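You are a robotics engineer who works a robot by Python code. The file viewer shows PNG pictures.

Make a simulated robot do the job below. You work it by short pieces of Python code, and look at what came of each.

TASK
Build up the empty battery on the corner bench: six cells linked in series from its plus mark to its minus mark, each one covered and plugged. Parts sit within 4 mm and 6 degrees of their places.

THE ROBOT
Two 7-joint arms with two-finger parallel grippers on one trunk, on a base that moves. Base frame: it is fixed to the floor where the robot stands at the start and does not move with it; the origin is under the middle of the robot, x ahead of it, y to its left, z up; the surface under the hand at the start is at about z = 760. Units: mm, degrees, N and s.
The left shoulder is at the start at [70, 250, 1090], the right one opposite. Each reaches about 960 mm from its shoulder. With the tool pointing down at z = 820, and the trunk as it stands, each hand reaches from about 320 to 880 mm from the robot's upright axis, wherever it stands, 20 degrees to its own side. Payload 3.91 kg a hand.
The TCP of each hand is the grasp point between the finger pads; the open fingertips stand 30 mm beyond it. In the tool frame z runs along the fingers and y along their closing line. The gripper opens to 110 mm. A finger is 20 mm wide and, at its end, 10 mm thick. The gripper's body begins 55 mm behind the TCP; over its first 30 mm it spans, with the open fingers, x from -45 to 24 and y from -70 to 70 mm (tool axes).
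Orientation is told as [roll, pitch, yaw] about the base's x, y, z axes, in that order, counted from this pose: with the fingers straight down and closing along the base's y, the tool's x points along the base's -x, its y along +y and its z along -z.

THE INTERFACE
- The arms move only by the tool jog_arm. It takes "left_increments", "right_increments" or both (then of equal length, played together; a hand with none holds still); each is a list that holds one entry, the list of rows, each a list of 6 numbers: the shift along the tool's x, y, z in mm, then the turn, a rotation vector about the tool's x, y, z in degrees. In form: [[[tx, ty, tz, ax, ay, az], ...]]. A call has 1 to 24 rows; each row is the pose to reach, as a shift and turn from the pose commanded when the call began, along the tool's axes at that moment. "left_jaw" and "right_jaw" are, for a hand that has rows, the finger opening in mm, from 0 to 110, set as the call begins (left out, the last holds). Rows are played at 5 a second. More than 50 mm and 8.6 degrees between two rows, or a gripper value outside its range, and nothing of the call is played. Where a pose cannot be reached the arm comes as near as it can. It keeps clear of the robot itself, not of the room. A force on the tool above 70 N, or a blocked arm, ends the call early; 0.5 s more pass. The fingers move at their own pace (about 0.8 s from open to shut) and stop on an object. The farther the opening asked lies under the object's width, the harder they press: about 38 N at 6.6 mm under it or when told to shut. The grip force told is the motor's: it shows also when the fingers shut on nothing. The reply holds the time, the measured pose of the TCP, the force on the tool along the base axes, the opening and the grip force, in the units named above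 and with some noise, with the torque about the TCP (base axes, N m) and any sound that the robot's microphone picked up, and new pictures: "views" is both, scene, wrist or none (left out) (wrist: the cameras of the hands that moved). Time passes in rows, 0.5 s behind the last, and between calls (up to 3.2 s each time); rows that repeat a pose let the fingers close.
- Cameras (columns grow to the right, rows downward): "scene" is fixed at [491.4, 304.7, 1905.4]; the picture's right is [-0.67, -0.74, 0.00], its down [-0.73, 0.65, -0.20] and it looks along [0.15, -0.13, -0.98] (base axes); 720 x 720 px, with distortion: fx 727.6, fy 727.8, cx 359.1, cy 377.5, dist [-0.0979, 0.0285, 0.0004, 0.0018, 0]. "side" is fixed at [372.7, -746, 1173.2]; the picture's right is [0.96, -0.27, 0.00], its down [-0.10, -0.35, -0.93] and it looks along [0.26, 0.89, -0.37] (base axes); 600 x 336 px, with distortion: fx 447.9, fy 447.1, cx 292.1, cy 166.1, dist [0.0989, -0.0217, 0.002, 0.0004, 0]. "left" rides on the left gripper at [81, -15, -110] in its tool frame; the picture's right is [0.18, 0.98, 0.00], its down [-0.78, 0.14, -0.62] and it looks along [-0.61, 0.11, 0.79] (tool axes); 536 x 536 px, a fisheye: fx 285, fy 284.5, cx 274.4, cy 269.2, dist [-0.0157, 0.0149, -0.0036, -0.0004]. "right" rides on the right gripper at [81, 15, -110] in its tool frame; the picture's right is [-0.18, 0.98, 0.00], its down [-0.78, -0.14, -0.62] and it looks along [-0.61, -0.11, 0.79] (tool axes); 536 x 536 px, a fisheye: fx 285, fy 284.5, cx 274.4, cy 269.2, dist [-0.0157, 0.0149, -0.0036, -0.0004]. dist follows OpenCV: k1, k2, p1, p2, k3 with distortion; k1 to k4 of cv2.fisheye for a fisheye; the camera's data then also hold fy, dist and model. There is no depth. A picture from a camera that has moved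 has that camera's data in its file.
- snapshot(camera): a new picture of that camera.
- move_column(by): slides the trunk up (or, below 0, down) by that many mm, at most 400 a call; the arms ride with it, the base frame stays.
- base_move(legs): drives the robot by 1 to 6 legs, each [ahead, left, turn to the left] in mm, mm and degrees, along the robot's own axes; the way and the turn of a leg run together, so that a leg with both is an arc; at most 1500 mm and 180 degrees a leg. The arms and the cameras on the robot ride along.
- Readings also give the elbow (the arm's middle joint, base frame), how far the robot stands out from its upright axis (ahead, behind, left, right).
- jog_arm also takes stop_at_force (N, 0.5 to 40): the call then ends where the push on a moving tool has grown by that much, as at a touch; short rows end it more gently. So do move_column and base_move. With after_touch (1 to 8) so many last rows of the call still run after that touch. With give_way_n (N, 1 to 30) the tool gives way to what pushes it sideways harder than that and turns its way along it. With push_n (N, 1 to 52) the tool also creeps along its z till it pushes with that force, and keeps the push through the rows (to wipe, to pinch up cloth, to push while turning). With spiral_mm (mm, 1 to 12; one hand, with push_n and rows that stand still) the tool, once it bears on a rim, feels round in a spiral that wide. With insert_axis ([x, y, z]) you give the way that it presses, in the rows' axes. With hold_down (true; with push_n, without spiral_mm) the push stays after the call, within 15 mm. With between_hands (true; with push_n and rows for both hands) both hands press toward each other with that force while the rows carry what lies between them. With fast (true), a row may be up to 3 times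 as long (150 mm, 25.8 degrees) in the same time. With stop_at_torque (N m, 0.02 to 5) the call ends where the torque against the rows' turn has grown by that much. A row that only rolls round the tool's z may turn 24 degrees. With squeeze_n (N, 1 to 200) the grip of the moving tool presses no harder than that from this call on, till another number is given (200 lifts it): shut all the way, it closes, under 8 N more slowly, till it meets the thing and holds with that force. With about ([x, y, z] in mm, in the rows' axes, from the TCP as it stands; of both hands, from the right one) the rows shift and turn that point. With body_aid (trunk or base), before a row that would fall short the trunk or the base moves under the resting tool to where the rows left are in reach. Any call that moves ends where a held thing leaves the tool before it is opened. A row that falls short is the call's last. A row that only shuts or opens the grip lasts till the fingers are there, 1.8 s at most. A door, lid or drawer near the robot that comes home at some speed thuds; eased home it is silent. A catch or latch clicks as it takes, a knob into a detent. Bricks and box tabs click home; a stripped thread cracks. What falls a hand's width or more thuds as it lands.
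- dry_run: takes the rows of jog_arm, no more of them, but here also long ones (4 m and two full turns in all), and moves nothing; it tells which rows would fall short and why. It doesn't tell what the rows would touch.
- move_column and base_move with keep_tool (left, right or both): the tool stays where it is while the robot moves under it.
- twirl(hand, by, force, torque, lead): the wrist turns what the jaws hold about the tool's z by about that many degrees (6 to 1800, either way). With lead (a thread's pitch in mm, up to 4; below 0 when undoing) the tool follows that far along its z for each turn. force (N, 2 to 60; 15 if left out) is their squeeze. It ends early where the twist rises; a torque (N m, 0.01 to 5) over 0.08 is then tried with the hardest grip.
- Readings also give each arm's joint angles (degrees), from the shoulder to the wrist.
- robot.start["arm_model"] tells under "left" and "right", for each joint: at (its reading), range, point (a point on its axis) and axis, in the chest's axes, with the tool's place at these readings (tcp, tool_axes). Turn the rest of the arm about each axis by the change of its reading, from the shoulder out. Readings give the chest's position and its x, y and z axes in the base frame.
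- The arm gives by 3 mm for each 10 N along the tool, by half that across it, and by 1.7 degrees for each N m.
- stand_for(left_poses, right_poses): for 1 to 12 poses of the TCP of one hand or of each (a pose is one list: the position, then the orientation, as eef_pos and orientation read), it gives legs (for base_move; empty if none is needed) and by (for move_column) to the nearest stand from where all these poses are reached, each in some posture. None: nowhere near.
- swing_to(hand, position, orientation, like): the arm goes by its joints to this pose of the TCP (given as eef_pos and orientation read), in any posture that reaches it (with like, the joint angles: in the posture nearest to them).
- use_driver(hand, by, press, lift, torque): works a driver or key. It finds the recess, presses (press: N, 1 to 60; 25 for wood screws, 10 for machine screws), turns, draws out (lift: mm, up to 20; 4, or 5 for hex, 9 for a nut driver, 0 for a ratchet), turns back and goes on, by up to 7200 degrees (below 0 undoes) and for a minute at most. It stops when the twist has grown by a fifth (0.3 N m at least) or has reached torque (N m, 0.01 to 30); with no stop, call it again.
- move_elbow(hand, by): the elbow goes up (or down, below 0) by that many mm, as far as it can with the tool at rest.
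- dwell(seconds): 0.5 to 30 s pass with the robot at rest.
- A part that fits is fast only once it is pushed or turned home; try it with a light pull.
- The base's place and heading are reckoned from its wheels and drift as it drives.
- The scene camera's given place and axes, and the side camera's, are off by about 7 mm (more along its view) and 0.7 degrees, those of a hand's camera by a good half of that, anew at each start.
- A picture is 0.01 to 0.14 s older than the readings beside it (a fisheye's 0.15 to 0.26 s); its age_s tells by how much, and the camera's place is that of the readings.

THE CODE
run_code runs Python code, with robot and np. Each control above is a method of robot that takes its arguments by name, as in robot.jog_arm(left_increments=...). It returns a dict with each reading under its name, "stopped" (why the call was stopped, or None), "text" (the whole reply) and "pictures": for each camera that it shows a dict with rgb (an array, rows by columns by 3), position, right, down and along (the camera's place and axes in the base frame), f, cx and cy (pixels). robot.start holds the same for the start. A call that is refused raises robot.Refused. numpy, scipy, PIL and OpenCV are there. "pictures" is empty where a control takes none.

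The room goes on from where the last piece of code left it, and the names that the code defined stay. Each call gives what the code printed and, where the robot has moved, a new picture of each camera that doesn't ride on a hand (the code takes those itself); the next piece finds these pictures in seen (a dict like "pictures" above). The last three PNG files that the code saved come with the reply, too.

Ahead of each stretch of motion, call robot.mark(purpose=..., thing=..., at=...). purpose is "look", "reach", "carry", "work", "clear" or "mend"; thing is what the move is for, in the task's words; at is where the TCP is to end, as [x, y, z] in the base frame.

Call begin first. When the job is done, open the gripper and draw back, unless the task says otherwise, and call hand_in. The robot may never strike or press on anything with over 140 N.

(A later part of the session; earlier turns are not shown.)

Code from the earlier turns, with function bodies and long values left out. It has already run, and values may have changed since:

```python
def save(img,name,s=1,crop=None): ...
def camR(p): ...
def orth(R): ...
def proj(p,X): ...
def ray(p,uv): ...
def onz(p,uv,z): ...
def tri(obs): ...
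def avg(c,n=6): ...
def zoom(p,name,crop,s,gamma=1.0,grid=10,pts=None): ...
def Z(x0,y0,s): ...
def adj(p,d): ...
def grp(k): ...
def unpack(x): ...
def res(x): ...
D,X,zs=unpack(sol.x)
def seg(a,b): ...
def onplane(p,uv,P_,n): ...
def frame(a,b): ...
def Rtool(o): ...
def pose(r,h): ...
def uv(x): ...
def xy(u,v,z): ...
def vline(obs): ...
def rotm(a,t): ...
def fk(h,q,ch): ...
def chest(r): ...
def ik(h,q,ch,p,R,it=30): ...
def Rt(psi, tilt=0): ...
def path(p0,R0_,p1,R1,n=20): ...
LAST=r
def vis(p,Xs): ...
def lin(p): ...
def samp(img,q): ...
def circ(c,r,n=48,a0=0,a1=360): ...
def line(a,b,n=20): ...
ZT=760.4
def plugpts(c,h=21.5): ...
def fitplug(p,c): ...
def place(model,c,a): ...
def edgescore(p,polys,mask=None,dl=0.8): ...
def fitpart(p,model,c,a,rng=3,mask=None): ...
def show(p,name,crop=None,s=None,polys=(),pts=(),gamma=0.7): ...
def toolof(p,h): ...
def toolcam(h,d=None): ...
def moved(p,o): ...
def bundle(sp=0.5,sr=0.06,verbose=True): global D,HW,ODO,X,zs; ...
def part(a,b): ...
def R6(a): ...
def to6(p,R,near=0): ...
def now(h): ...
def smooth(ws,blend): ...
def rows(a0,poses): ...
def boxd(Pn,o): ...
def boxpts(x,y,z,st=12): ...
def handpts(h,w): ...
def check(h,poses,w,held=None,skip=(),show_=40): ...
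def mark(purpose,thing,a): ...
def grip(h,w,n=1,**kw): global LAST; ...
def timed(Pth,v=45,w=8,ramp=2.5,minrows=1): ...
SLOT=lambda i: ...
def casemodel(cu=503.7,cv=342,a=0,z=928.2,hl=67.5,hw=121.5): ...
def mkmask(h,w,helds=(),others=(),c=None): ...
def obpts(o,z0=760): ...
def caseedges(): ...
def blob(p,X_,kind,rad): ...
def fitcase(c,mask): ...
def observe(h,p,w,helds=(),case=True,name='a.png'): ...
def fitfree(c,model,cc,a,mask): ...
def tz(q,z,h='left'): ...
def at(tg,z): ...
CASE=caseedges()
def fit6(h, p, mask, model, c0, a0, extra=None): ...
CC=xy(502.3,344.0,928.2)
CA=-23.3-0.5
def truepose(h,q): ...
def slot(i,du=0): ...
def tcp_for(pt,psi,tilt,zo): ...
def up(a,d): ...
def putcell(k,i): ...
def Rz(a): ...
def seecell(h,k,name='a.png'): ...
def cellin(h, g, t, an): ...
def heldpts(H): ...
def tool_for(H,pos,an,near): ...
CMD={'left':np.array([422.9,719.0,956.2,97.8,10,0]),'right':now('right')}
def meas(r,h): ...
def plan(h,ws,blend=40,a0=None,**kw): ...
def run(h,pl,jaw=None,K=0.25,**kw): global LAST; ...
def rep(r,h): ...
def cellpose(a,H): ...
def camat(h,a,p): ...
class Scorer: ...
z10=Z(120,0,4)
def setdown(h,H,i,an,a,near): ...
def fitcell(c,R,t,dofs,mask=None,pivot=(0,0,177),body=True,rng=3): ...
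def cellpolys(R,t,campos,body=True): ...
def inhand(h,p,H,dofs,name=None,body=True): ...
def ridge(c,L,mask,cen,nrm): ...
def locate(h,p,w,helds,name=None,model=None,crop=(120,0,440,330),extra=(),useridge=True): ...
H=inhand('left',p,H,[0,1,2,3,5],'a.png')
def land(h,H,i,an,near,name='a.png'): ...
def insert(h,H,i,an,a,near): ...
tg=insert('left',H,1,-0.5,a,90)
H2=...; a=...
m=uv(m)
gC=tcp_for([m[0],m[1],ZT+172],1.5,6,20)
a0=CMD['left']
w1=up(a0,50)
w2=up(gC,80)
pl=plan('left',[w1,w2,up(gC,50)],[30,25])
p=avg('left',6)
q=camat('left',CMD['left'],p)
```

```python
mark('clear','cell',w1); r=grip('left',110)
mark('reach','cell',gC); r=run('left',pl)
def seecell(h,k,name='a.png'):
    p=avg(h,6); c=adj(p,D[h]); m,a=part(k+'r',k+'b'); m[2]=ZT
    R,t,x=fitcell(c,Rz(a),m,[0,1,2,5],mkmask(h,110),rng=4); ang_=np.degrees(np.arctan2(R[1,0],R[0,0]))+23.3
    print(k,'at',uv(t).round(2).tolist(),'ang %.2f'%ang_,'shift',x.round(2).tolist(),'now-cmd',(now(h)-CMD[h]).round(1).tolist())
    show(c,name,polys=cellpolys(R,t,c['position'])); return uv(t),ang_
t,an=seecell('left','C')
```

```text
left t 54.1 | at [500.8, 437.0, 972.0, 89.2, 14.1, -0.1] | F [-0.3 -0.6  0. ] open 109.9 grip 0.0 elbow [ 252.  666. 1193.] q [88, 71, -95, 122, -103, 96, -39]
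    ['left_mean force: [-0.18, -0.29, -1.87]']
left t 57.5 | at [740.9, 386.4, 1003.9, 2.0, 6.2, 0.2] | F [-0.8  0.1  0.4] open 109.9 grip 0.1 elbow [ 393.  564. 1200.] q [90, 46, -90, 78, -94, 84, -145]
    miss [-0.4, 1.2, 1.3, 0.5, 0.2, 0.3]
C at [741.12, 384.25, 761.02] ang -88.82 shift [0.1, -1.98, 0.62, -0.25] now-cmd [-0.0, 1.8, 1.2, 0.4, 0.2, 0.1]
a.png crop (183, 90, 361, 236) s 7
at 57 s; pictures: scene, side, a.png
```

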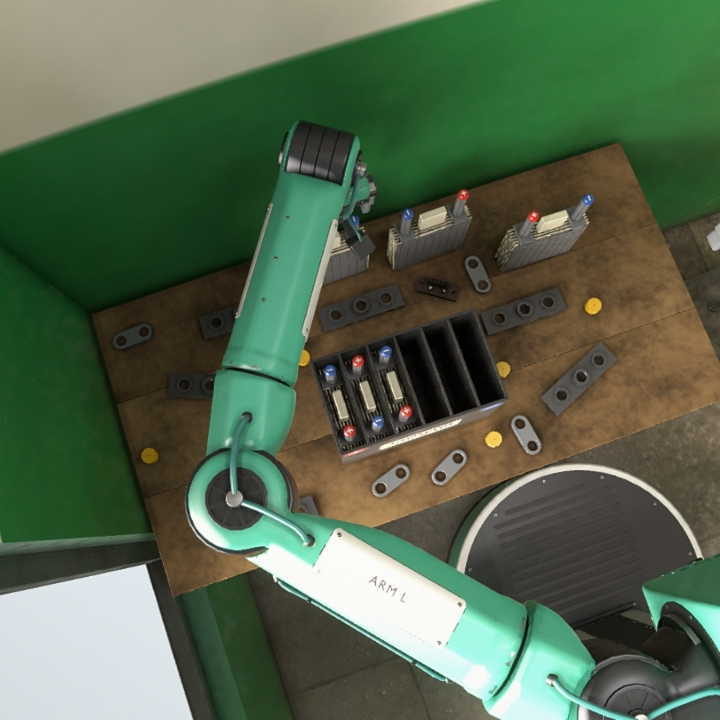

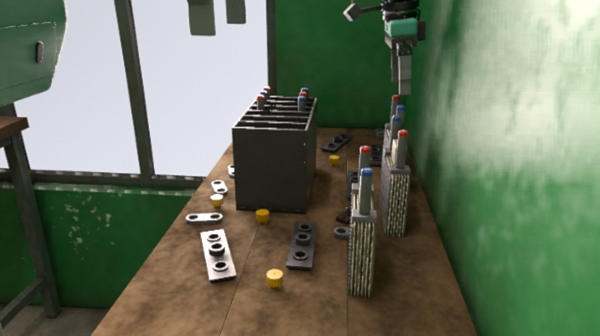

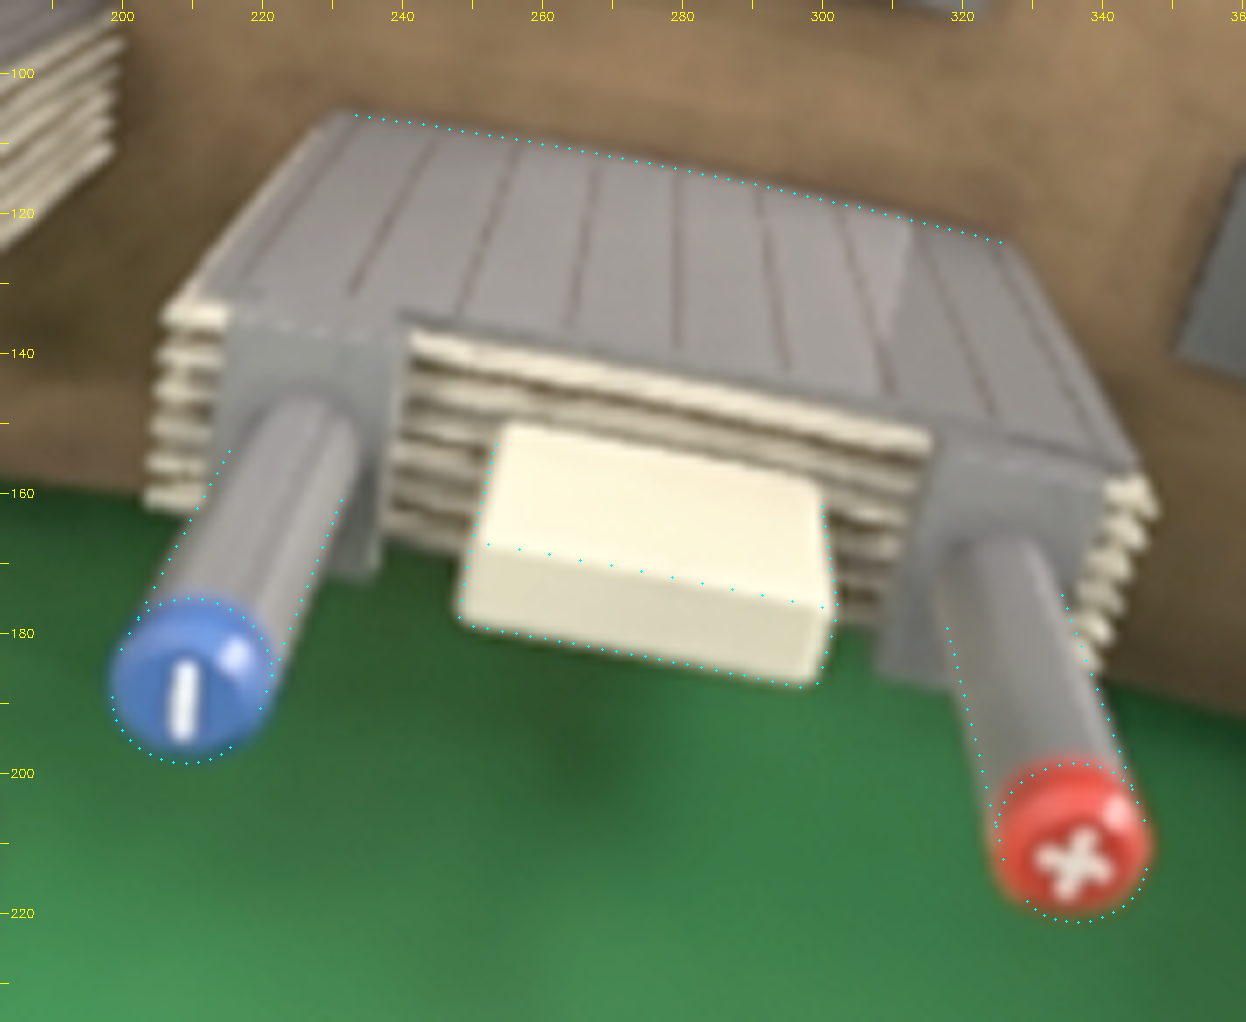

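```python
def takecell(h,t,an,psi,tilt,damp=0.7):
    a0=now(h); g=tcp_for([t[0],t[1],t[2]+172],psi,tilt,20)
    nom=CMD[h].copy(); d=g-a0; d[[0,1,3]]*=damp; d[4:]=g[4:]-CMD[h][4:]
    r=run(h,plan(h,[nom+d],ramp=2)); r=grip(h,0)
    Rg,pg=R6(g),xy(*g[:3]); H=(Rg.T@Rz(an-23.3),(xy(*t)-pg)@Rg)
    return inhand(h,avg(h,4),H,[0,1,2,5],'c.png')
H=takecell('left',t,an,1.2,6)
s=slot(5); pre=tool_for(H,[s[0],s[1],944],-0.5,90)
a0=CMD['left']; w1=up(a0,80); w1[0]-=8; w2=np.array([700,370,pre[2]+24,10,6,0])
pl=plan('left',[w1,w2,up(pre,24),pre],[50,50,20],v=40,ramp=4)
b=check('left',pl[1],100,np.concatenate(heldpts(H)),skip=('C','Cp'))
if min(d for k,d in b.items() if k[1]!='table')>7 and 99<LAST['left_opening']<102:
    mark('carry','cell',up(pre,-176)); r=run('left',pl)
    p=avg('left',6); H=inhand('left',p,H,[0,1,2,3,5],'a.png'); a,q=locate('left',p,100,heldpts(H),'b.png'); cellpose(a,H); print(s)
```

```text
left t 58.7 | at [741.3, 383.7, 951.8, 1.0, 6.0, 0.2] | F [-0.5 -0.  -0.9] open 109.9 grip 0.0 elbow [ 396.  565. 1176.] q [85, 46, -91, 77, -96, 80, -146]
    miss [1.6, 0.8, -0.2, 0.0, 0.0, 0.2]
left t 59.7 | at [740.0, 384.8, 952.1, 0.8, 6.1, -0.3] | F [-0.  -2.5  0.1] open 100.4 grip 37.9 elbow [ 393.  564. 1175.] q [85, 45, -91, 78, -96, 80, -146]
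    ['left_mean force: [-1.09, -1.39, -0.05]']
in hand [-0.02, -0.45, 2.88, 0.18] top in tool [-1.32, 0.02, 3.16]
c.png crop (163, 103, 381, 294) s 5
left 20 rows; ik err 0.0 q end [105.  52. -88. 120. -77. 103. -22.] j6 max 105 j7 -146..-22 elbow [ 353.  598. 1270.]
  near: {'held/table': 7, 'held/Ep': 14, 'held/case': 16, 'held/Fp': 23, 'body/back': 30, 'held/B': 31, 'wrist/back': 36, 'held/Bp': 36}
left t 63.8 | at [501.4, 283.8, 1134.2, 89.3, 6.2, 0.1] | F [  0.3  -0.3 -15.1] open 100.4 grip 38.5 elbow [ 350.  599. 1270.] q [106, 52, -88, 120, -77, 103, -21]
    miss [0.0, 1.0, 0.8, -0.0, 0.1, 0.1]
in hand [-0.22, 1.7, -4.72, -0.5, 0.19] top in tool [-2.59, 0.25, 8.04]
a.png crop (166, 103, 378, 290) s 6
true [502.38, 282.7, 1134.89, 89.57, 6.07, 0.06] vs cmd [0.6, 0.1, 1.7, 0.2, 0.0, 0.0] scores [(-178, [0.6, -0.3, 1.4]), (-178, [0.6, -0.2, 1.3]), (-166, [4.1, -0.1, 0.2])]
b.png crop (120, 0, 440, 330) s 4
cell foot [502.37, 284.74, 941.17] posts [502.17, 286.13, 1127.17] ang -0.09
[501.8 284.  928.2]
at 64 s; pictures: scene, side, c.png, a.png, b.png
```

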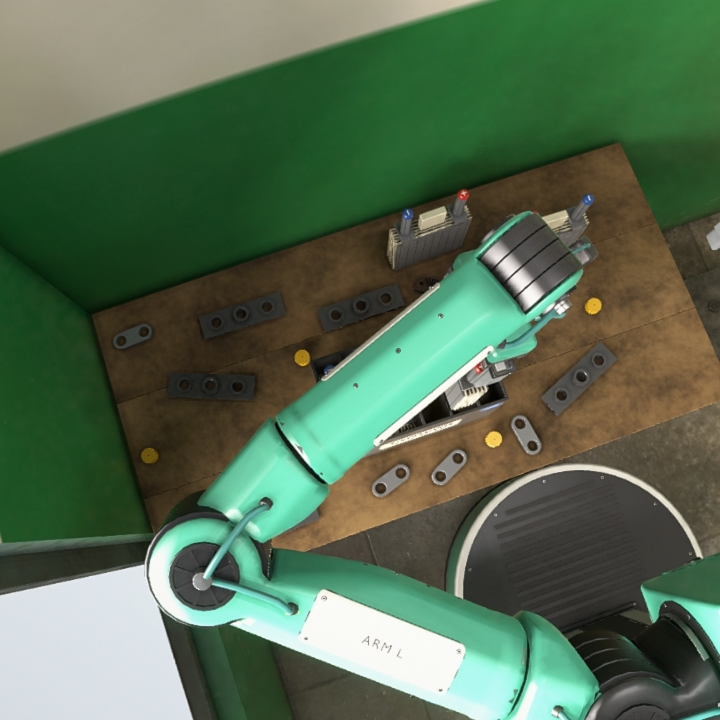

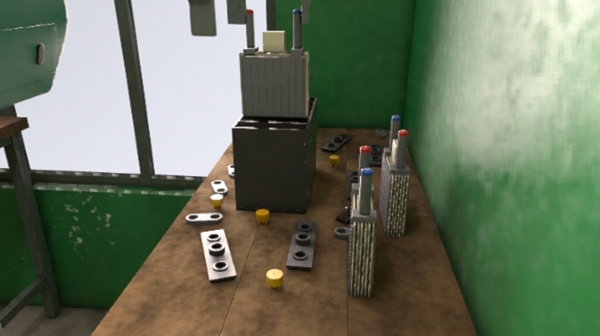

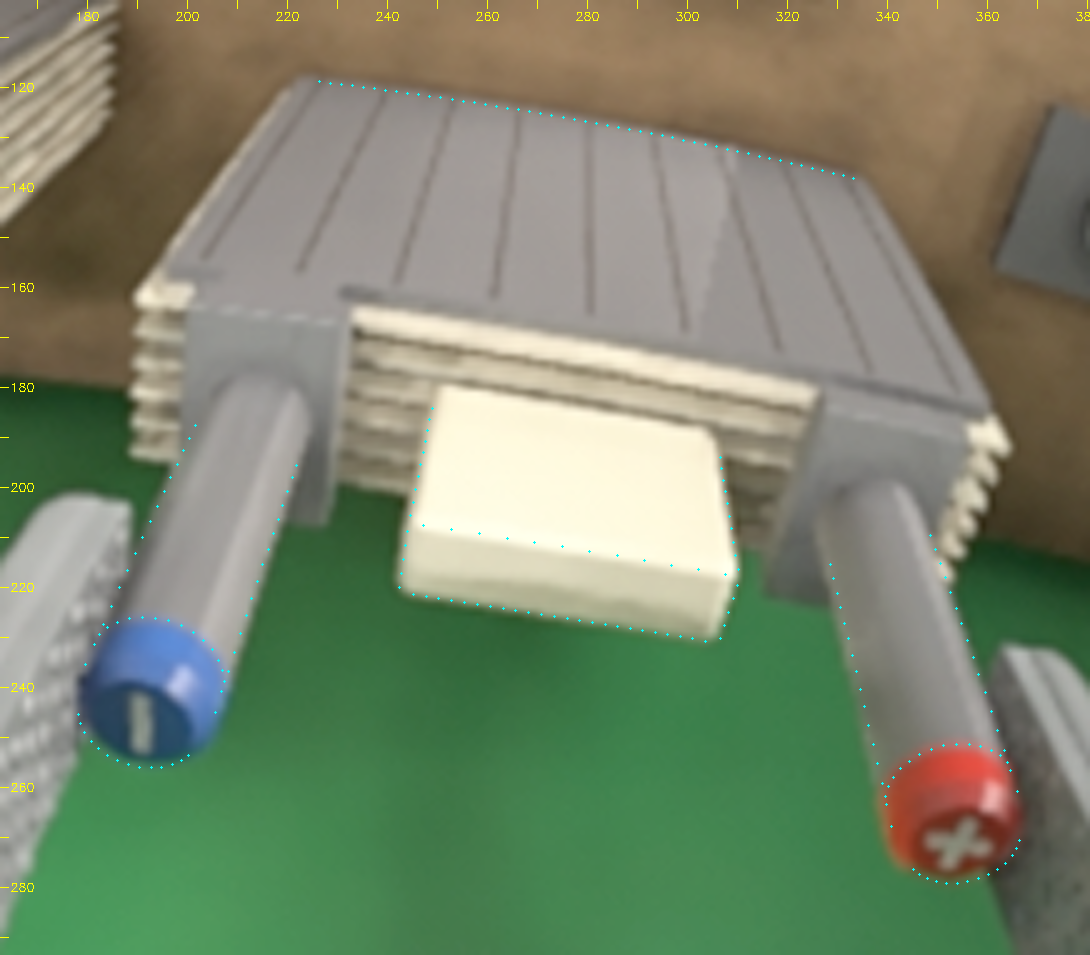

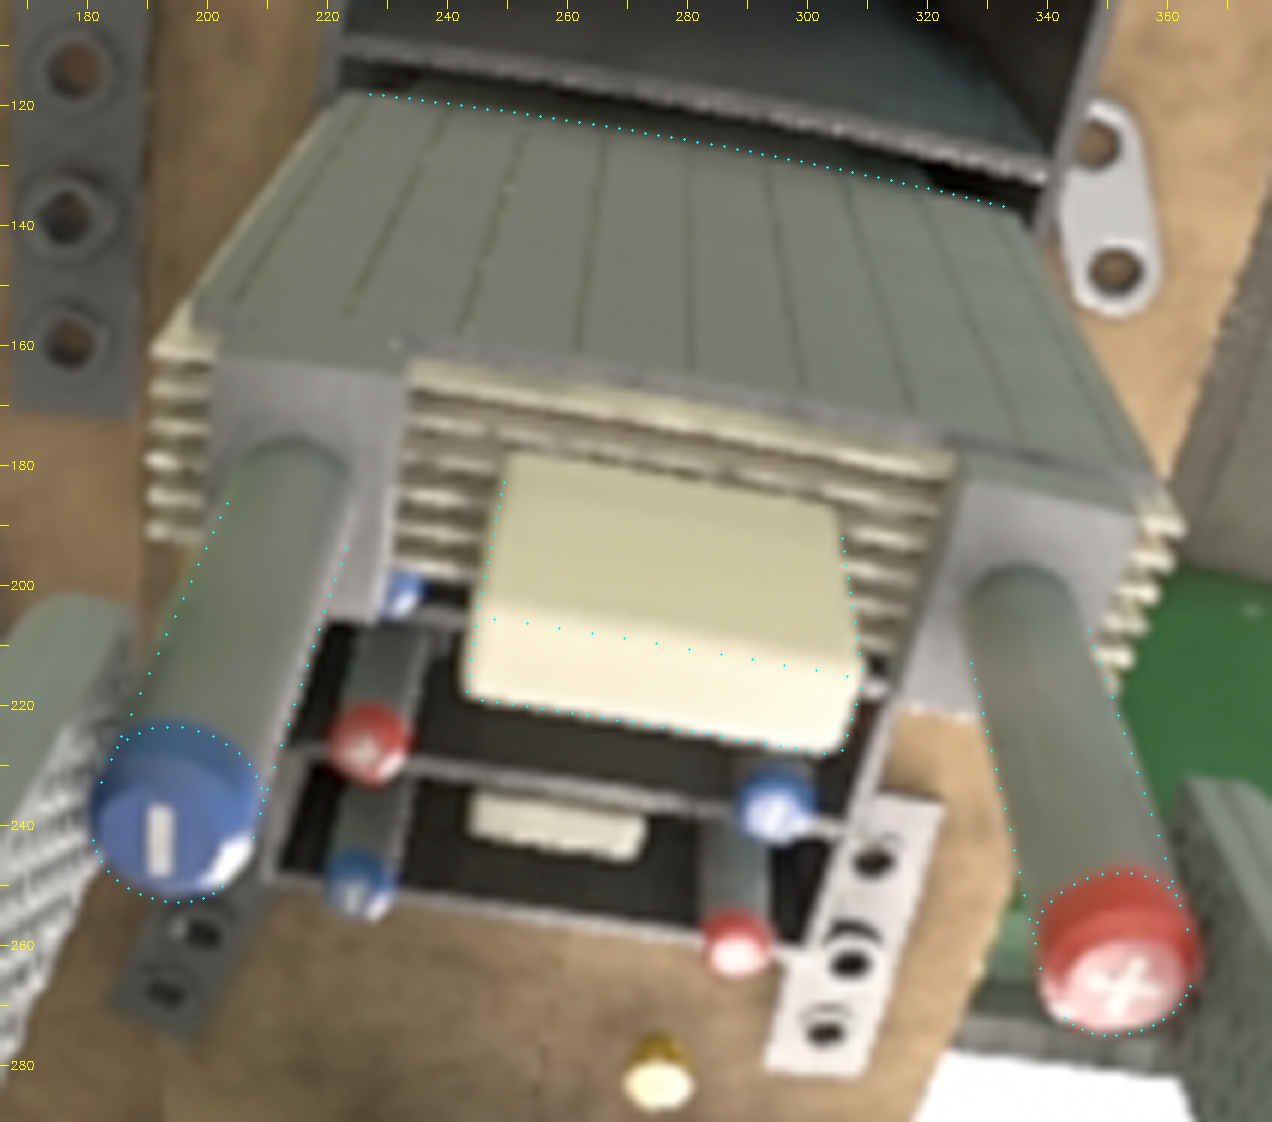

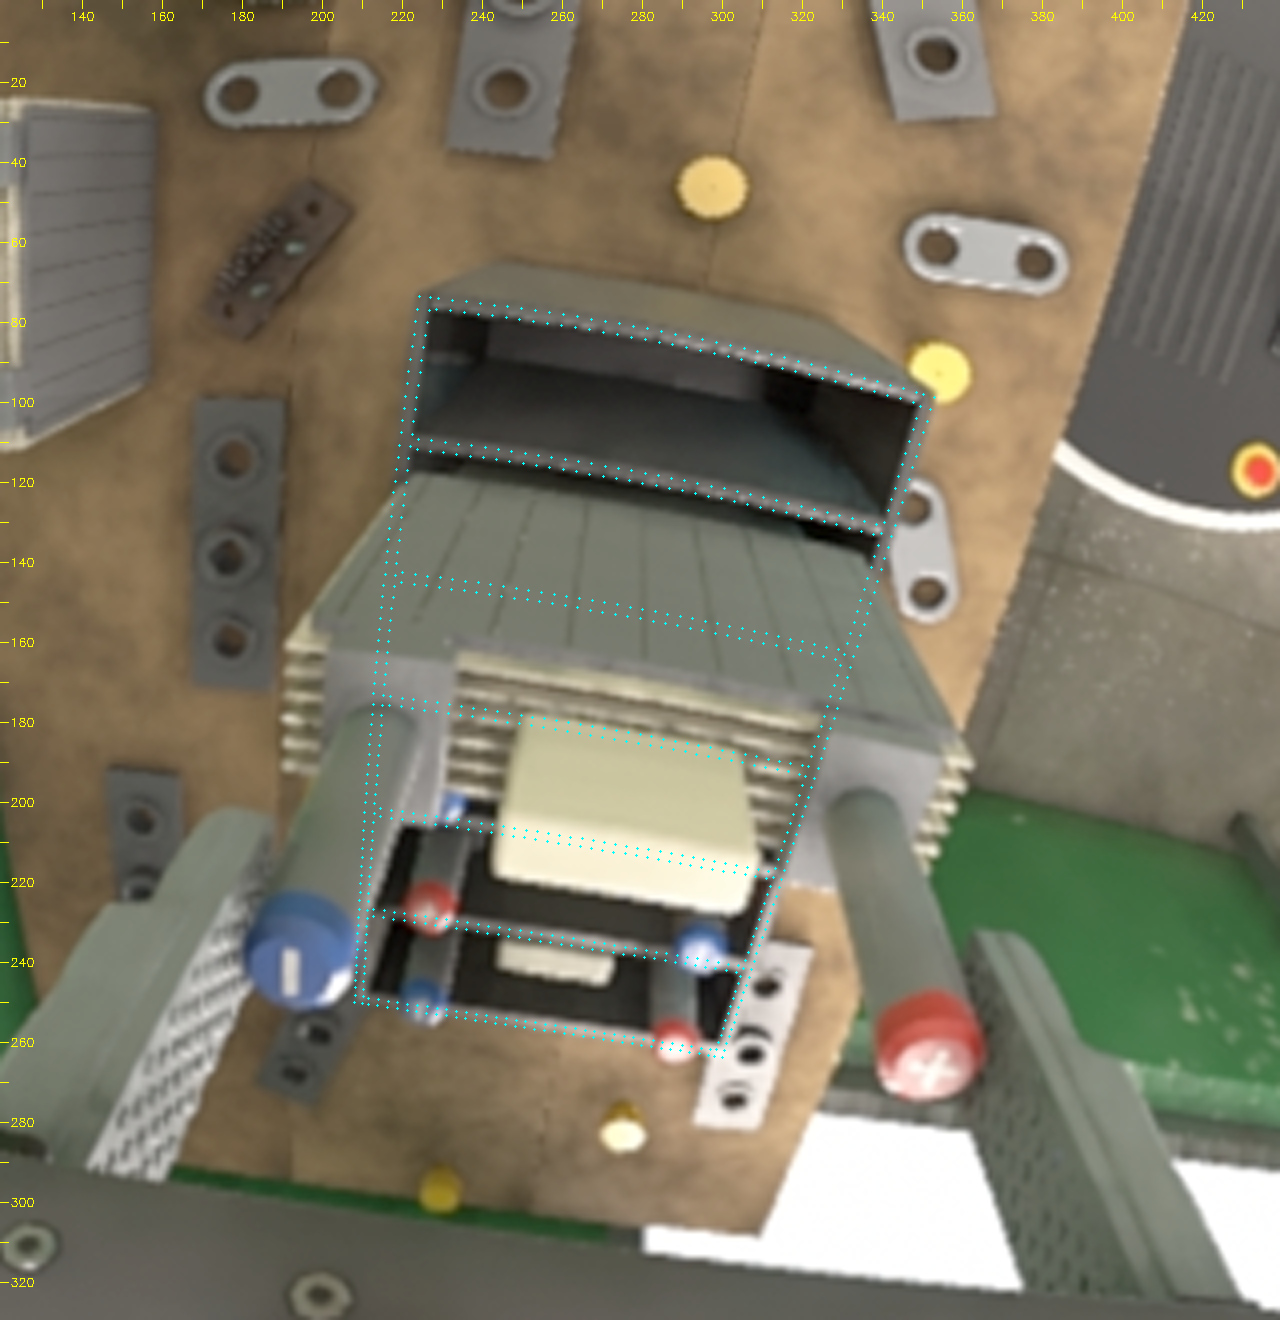

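```python
tg=insert('left',H,5,-0.5,a,90)
if tg is not None: a,H2=land('left',H,5,-0.5,90)
```

```text
left t 65.3 | at [501.7, 281.3, 1125.1, 88.9, 6.5, -0.3] | F [  0.1   0.2 -13.1] open 100.4 grip 37.8 elbow [ 354.  597. 1268.] q [105, 52, -88, 121, -78, 103, -21]
    ["stopped in row 5 (left hand): the force on the tool changed by as much as was asked; the commanded pose now lies on the row's line, as far along as the tool got"]
    miss [-0.3, 0.4, 15.2, -0.2, 0.0, -0.2]
at 65 s; pictures: scene, side
```

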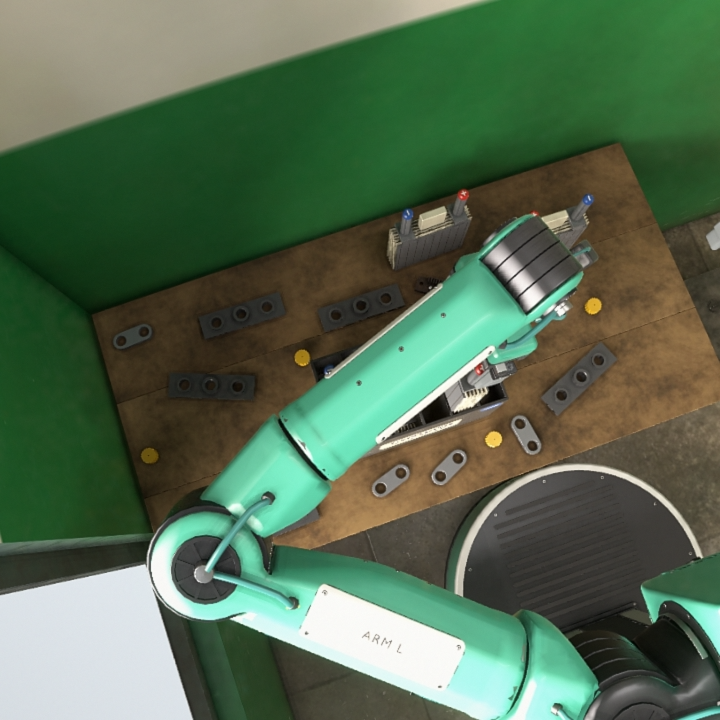

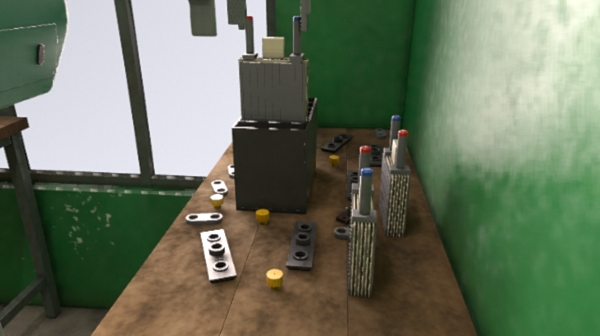

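```python
print(LAST['left_torque'],uv(LAST['left_torque']).round(2).tolist())
p=avg('left',8); H=inhand('left',p,H,[0,1,2,3,5],None); a,q=locate('left',p,100,heldpts(H),None); cellpose(a,H); print(s)
Rw=R6(a)@H[0]; tw=xy(*a[:3])+R6(a)@H[1]
show(q,'a.png',(200,60,370,170),8,place(CASE,CC,CA)+cellpolys(Rw,tw,q['position']))
zoom(p,'b.png',(200,60,370,170),8,0.6,5)
zoom(avg('side',8),'c.png',(228,85,322,140),12,0.6,5)
```

```text
[-0.08, 0.02, 0.05] [-0.08, -0.01, 0.05]
in hand [-0.04, -0.28, 0.1, 0.29, 0.03] top in tool [-2.28, 0.28, 7.91]
true [501.35, 276.37, 1124.4, 88.87, 6.52, -0.08] vs cmd [-0.5, -4.1, -0.7, -0.3, 0.0, -0.1] scores [(-127, [-0.4, -4.3, -0.7]), (-123, [-0.5, -1.4, -0.1]), (-123, [1.4, -1.8, 3.0])]
cell foot [500.87, 280.55, 930.8] posts [501.11, 279.55, 1116.8] ang -0.74
[501.8 284.  928.2]
a.png crop (200, 60, 370, 170) s 8
at 65 s; pictures: a.png, b.png, c.png
```

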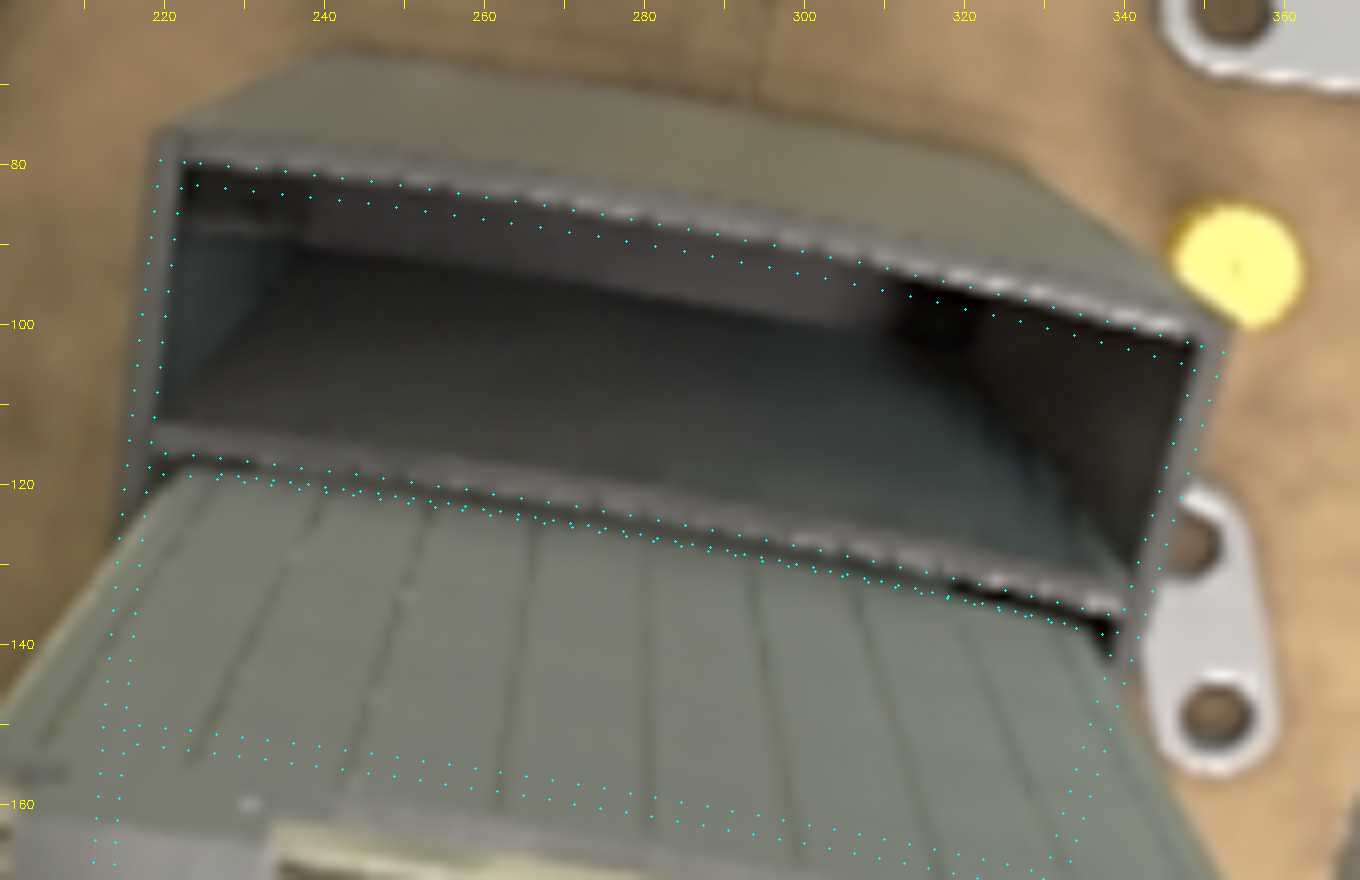

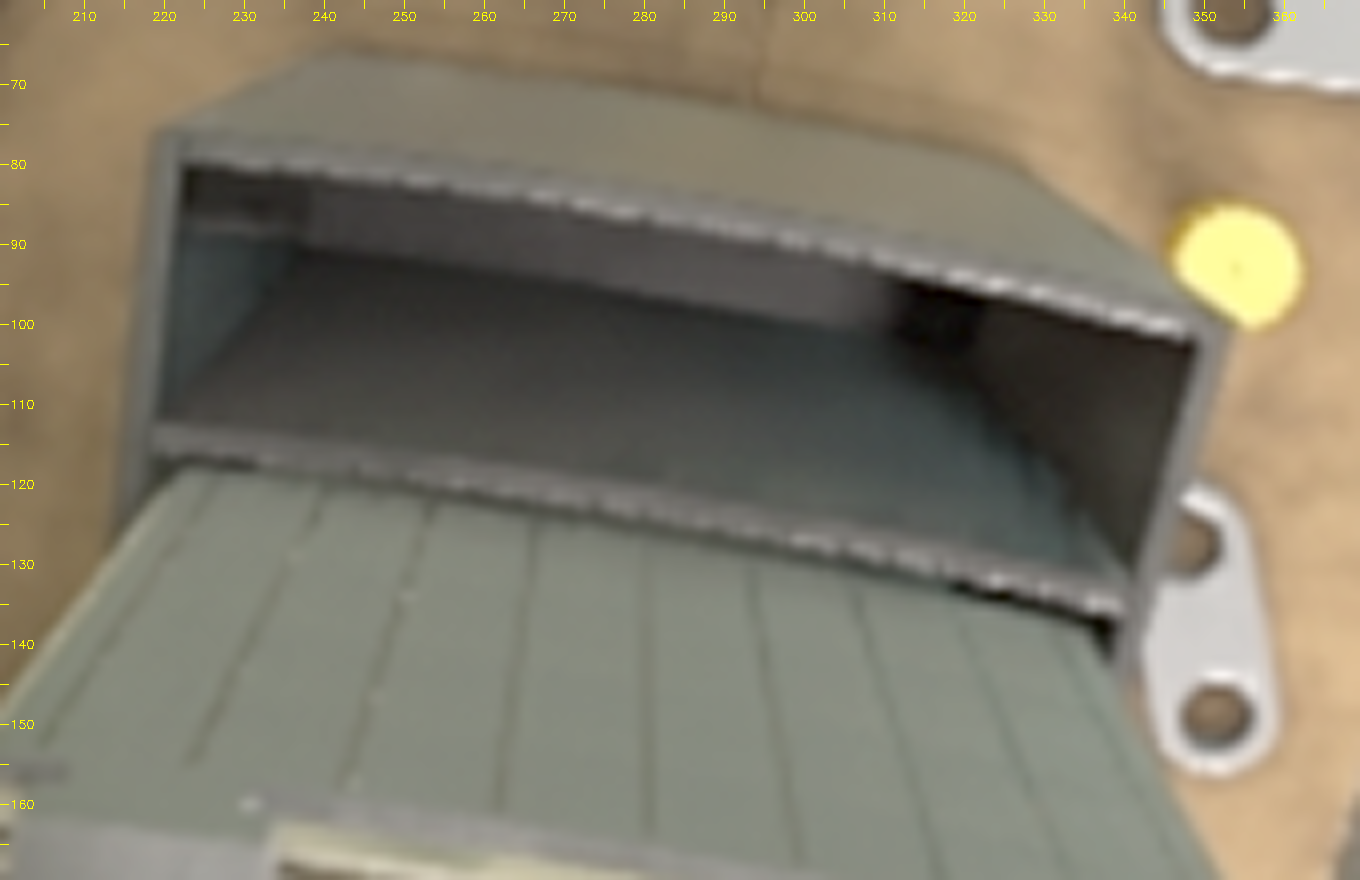

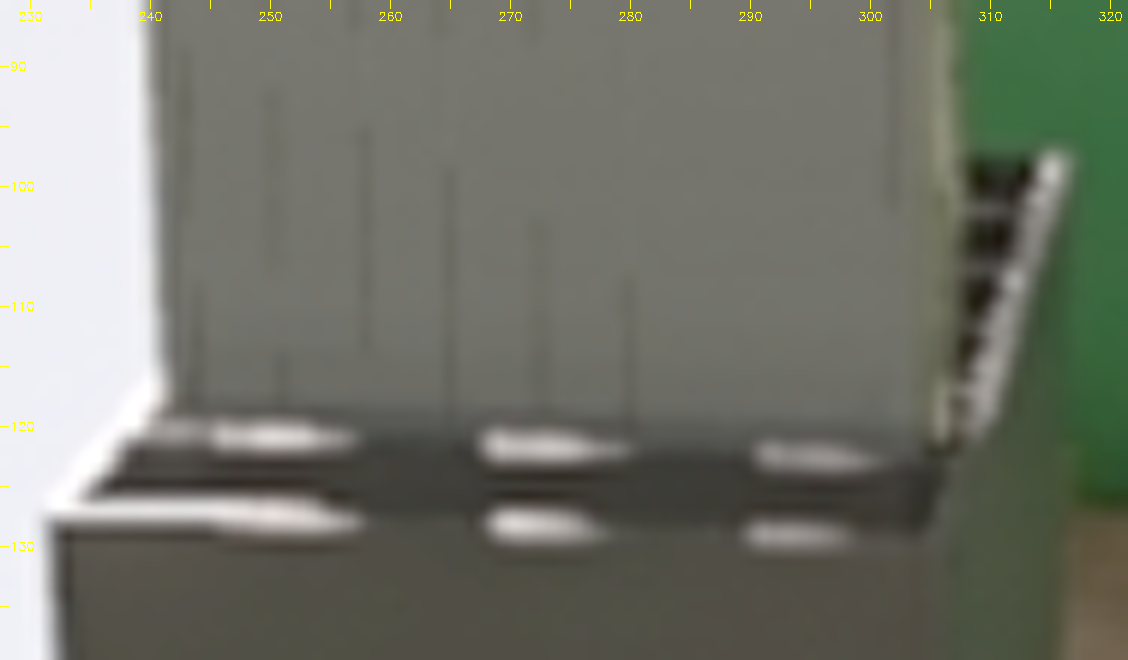

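```python
zc=Z(200,60,8); a1=a.copy(); a1[1]+=3.0; a1[2]=1123.5; q=camat('left',a1,p)
print('slot corners',uv(onz(q,[zc(150,450),zc(1122,614)],928.2)).round(2).tolist())
print('S6 corners',uv(onz(q,[zc(183,162),zc(1197,342)],928.2)).round(2).tolist())
print('wall inner edge',uv(onz(q,[zc(220,456),zc(640,513),zc(1000,593)],928.2)).round(2).tolist())
print('wall outer edge',uv(onz(q,[zc(220,427),zc(640,485),zc(1000,560)],928.2)).round(2).tolist())
print('foot edge',uv(onz(q,[zc(220,473),zc(640,533),zc(1000,610)],928.8)).round(2).tolist())
print('foot ends, groove',uv(onz(q,[zc(172,470),zc(1082,629),zc(646,534)],928.8)).round(2).tolist())
print('end walls inner',uv(onz(q,[zc(143,490),zc(1113,660)],928.2)).round(2).tolist())
cellpose(a1,H)
show(q,'a.png',(200,60,370,270),6,place(CASE,CC,CA))
```

```text
slot corners [[566.51, 264.56, 928.2], [436.92, 265.35, 928.2]]
S6 corners [[566.18, 224.89, 928.2], [437.18, 225.6, 928.2]]
wall inner edge [[557.24, 264.47, 928.2], [502.25, 264.7, 928.2], [453.72, 266.29, 928.2]]
wall outer edge [[557.65, 260.43, 928.2], [502.92, 260.83, 928.2], [454.84, 261.69, 928.2]]
foot edge [[556.92, 266.68, 928.8], [501.8, 267.31, 928.8], [453.26, 268.51, 928.8]]
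foot ends, groove [[563.26, 266.92, 928.8], [441.81, 268.61, 928.8], [501.01, 267.31, 928.8]]
end walls inner [[566.95, 270.28, 928.2], [436.36, 272.16, 928.2]]
cell foot [500.87, 283.55, 929.9] posts [501.11, 282.55, 1115.9] ang -0.74
a.png crop (200, 60, 370, 270) s 6
at 65 s; pictures: a.png
```

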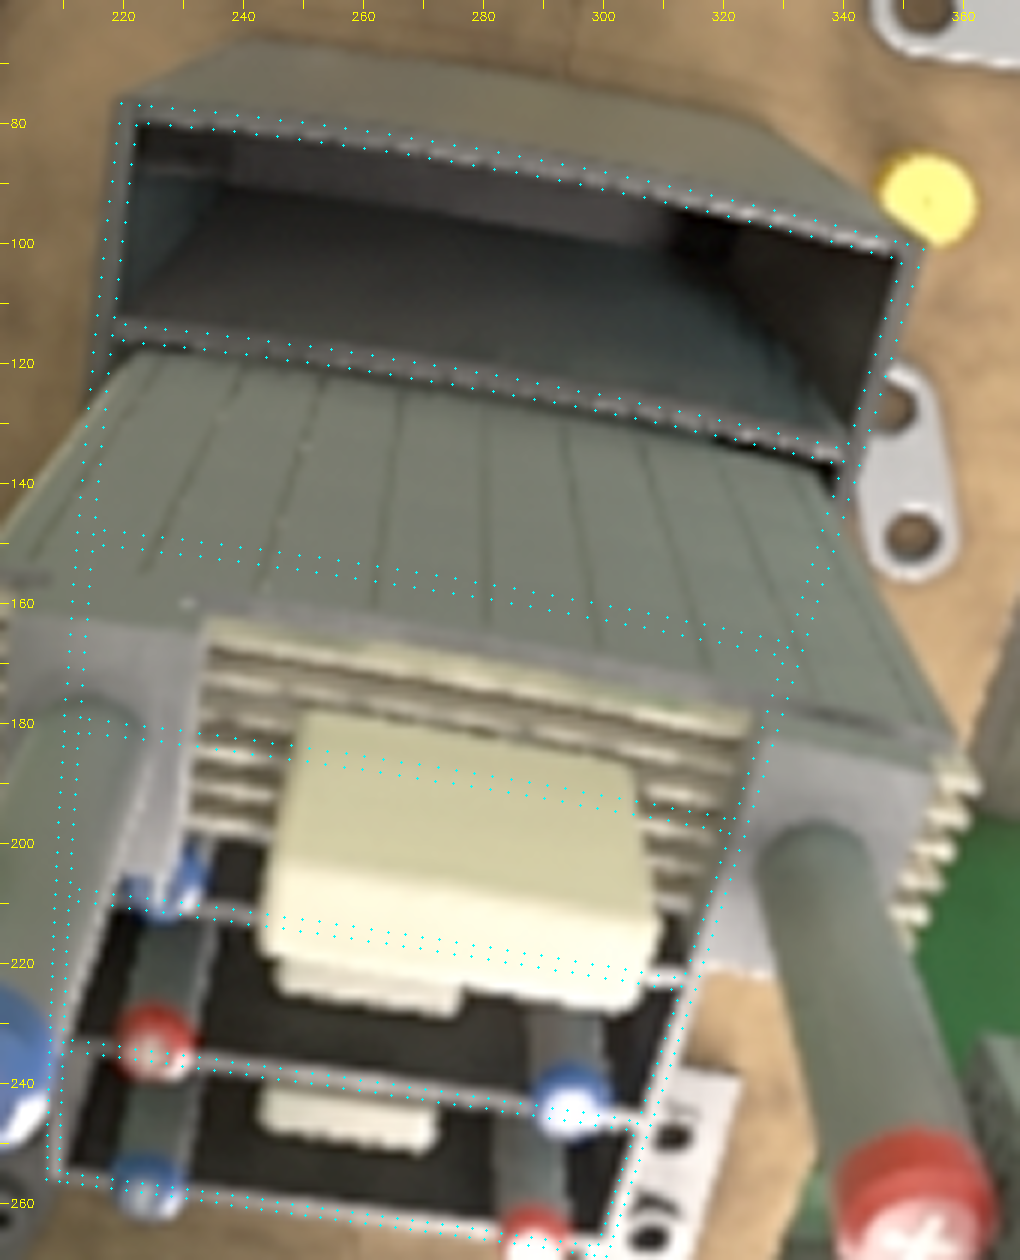

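```python
CMD['left']=a1.copy(); tg=a1+[0.8,-0.5,0,0.2,-0.22,0]
mark('mend','cell',up(tg,-160))
r=run('left',plan('left',[up(tg,1.5),up(tg,-16)],0.7,v=3.5,ramp=1.5),K=0,stop_at_force=5)
if not r['stopped']:
    mark('carry','cell',up(tg,-160))
    r=run('left',plan('left',[up(tg,-150)],v=22,ramp=3),K=0)
    a,H2=land('left',H,5,-0.5,90)
```

```text
left t 67.0 | at [502.0, 280.5, 1108.3, 89.4, 6.3, 0.1] | F [ -0.8  -0.7 -14.4] open 100.4 grip 38.5 elbow [ 354.  598. 1262.] q [103, 52, -89, 122, -80, 101, -20]
    miss [0.3, 1.3, 0.8, 0.4, -0.1, 0.2]
left t 69.6 | at [503.4, 281.4, 975.1, 89.4, 6.3, 0.1] | F [ -0.5  -0.  -13.7] open 100.4 grip 38.1 elbow [ 359.  603. 1201.] q [89, 53, -96, 123, -96, 91, -19]
    miss [0.8, 1.2, 1.7, 0.4, -0.0, 0.2]
in hand [-0.2, 0.87, -0.7] top in tool [-3.07, 0.49, 8.7]
b.png crop (166, 168, 378, 290) s 6
true [502.08, 280.55, 973.97, 89.63, 6.48, 0.01] vs cmd [-0.1, 1.7, 0.5, 0.6, 0.2, 0.1] scores [(-190, [-0.5, 1.0, -0.4]), (-185, [1.7, 0.1, 1.7]), (-180, [-1.5, 0.1, 1.8])]
a.png crop (120, 0, 440, 330) s 4
cell foot [501.85, 284.58, 780.37] posts [501.81, 283.71, 966.37] ang 0.01
cell foot [501.64, 285.45, 779.67] posts [501.61, 284.58, 965.67] ang 0.01
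[501.8 284.  928.2]
at 70 s; pictures: scene, side, b.png, a.png
```

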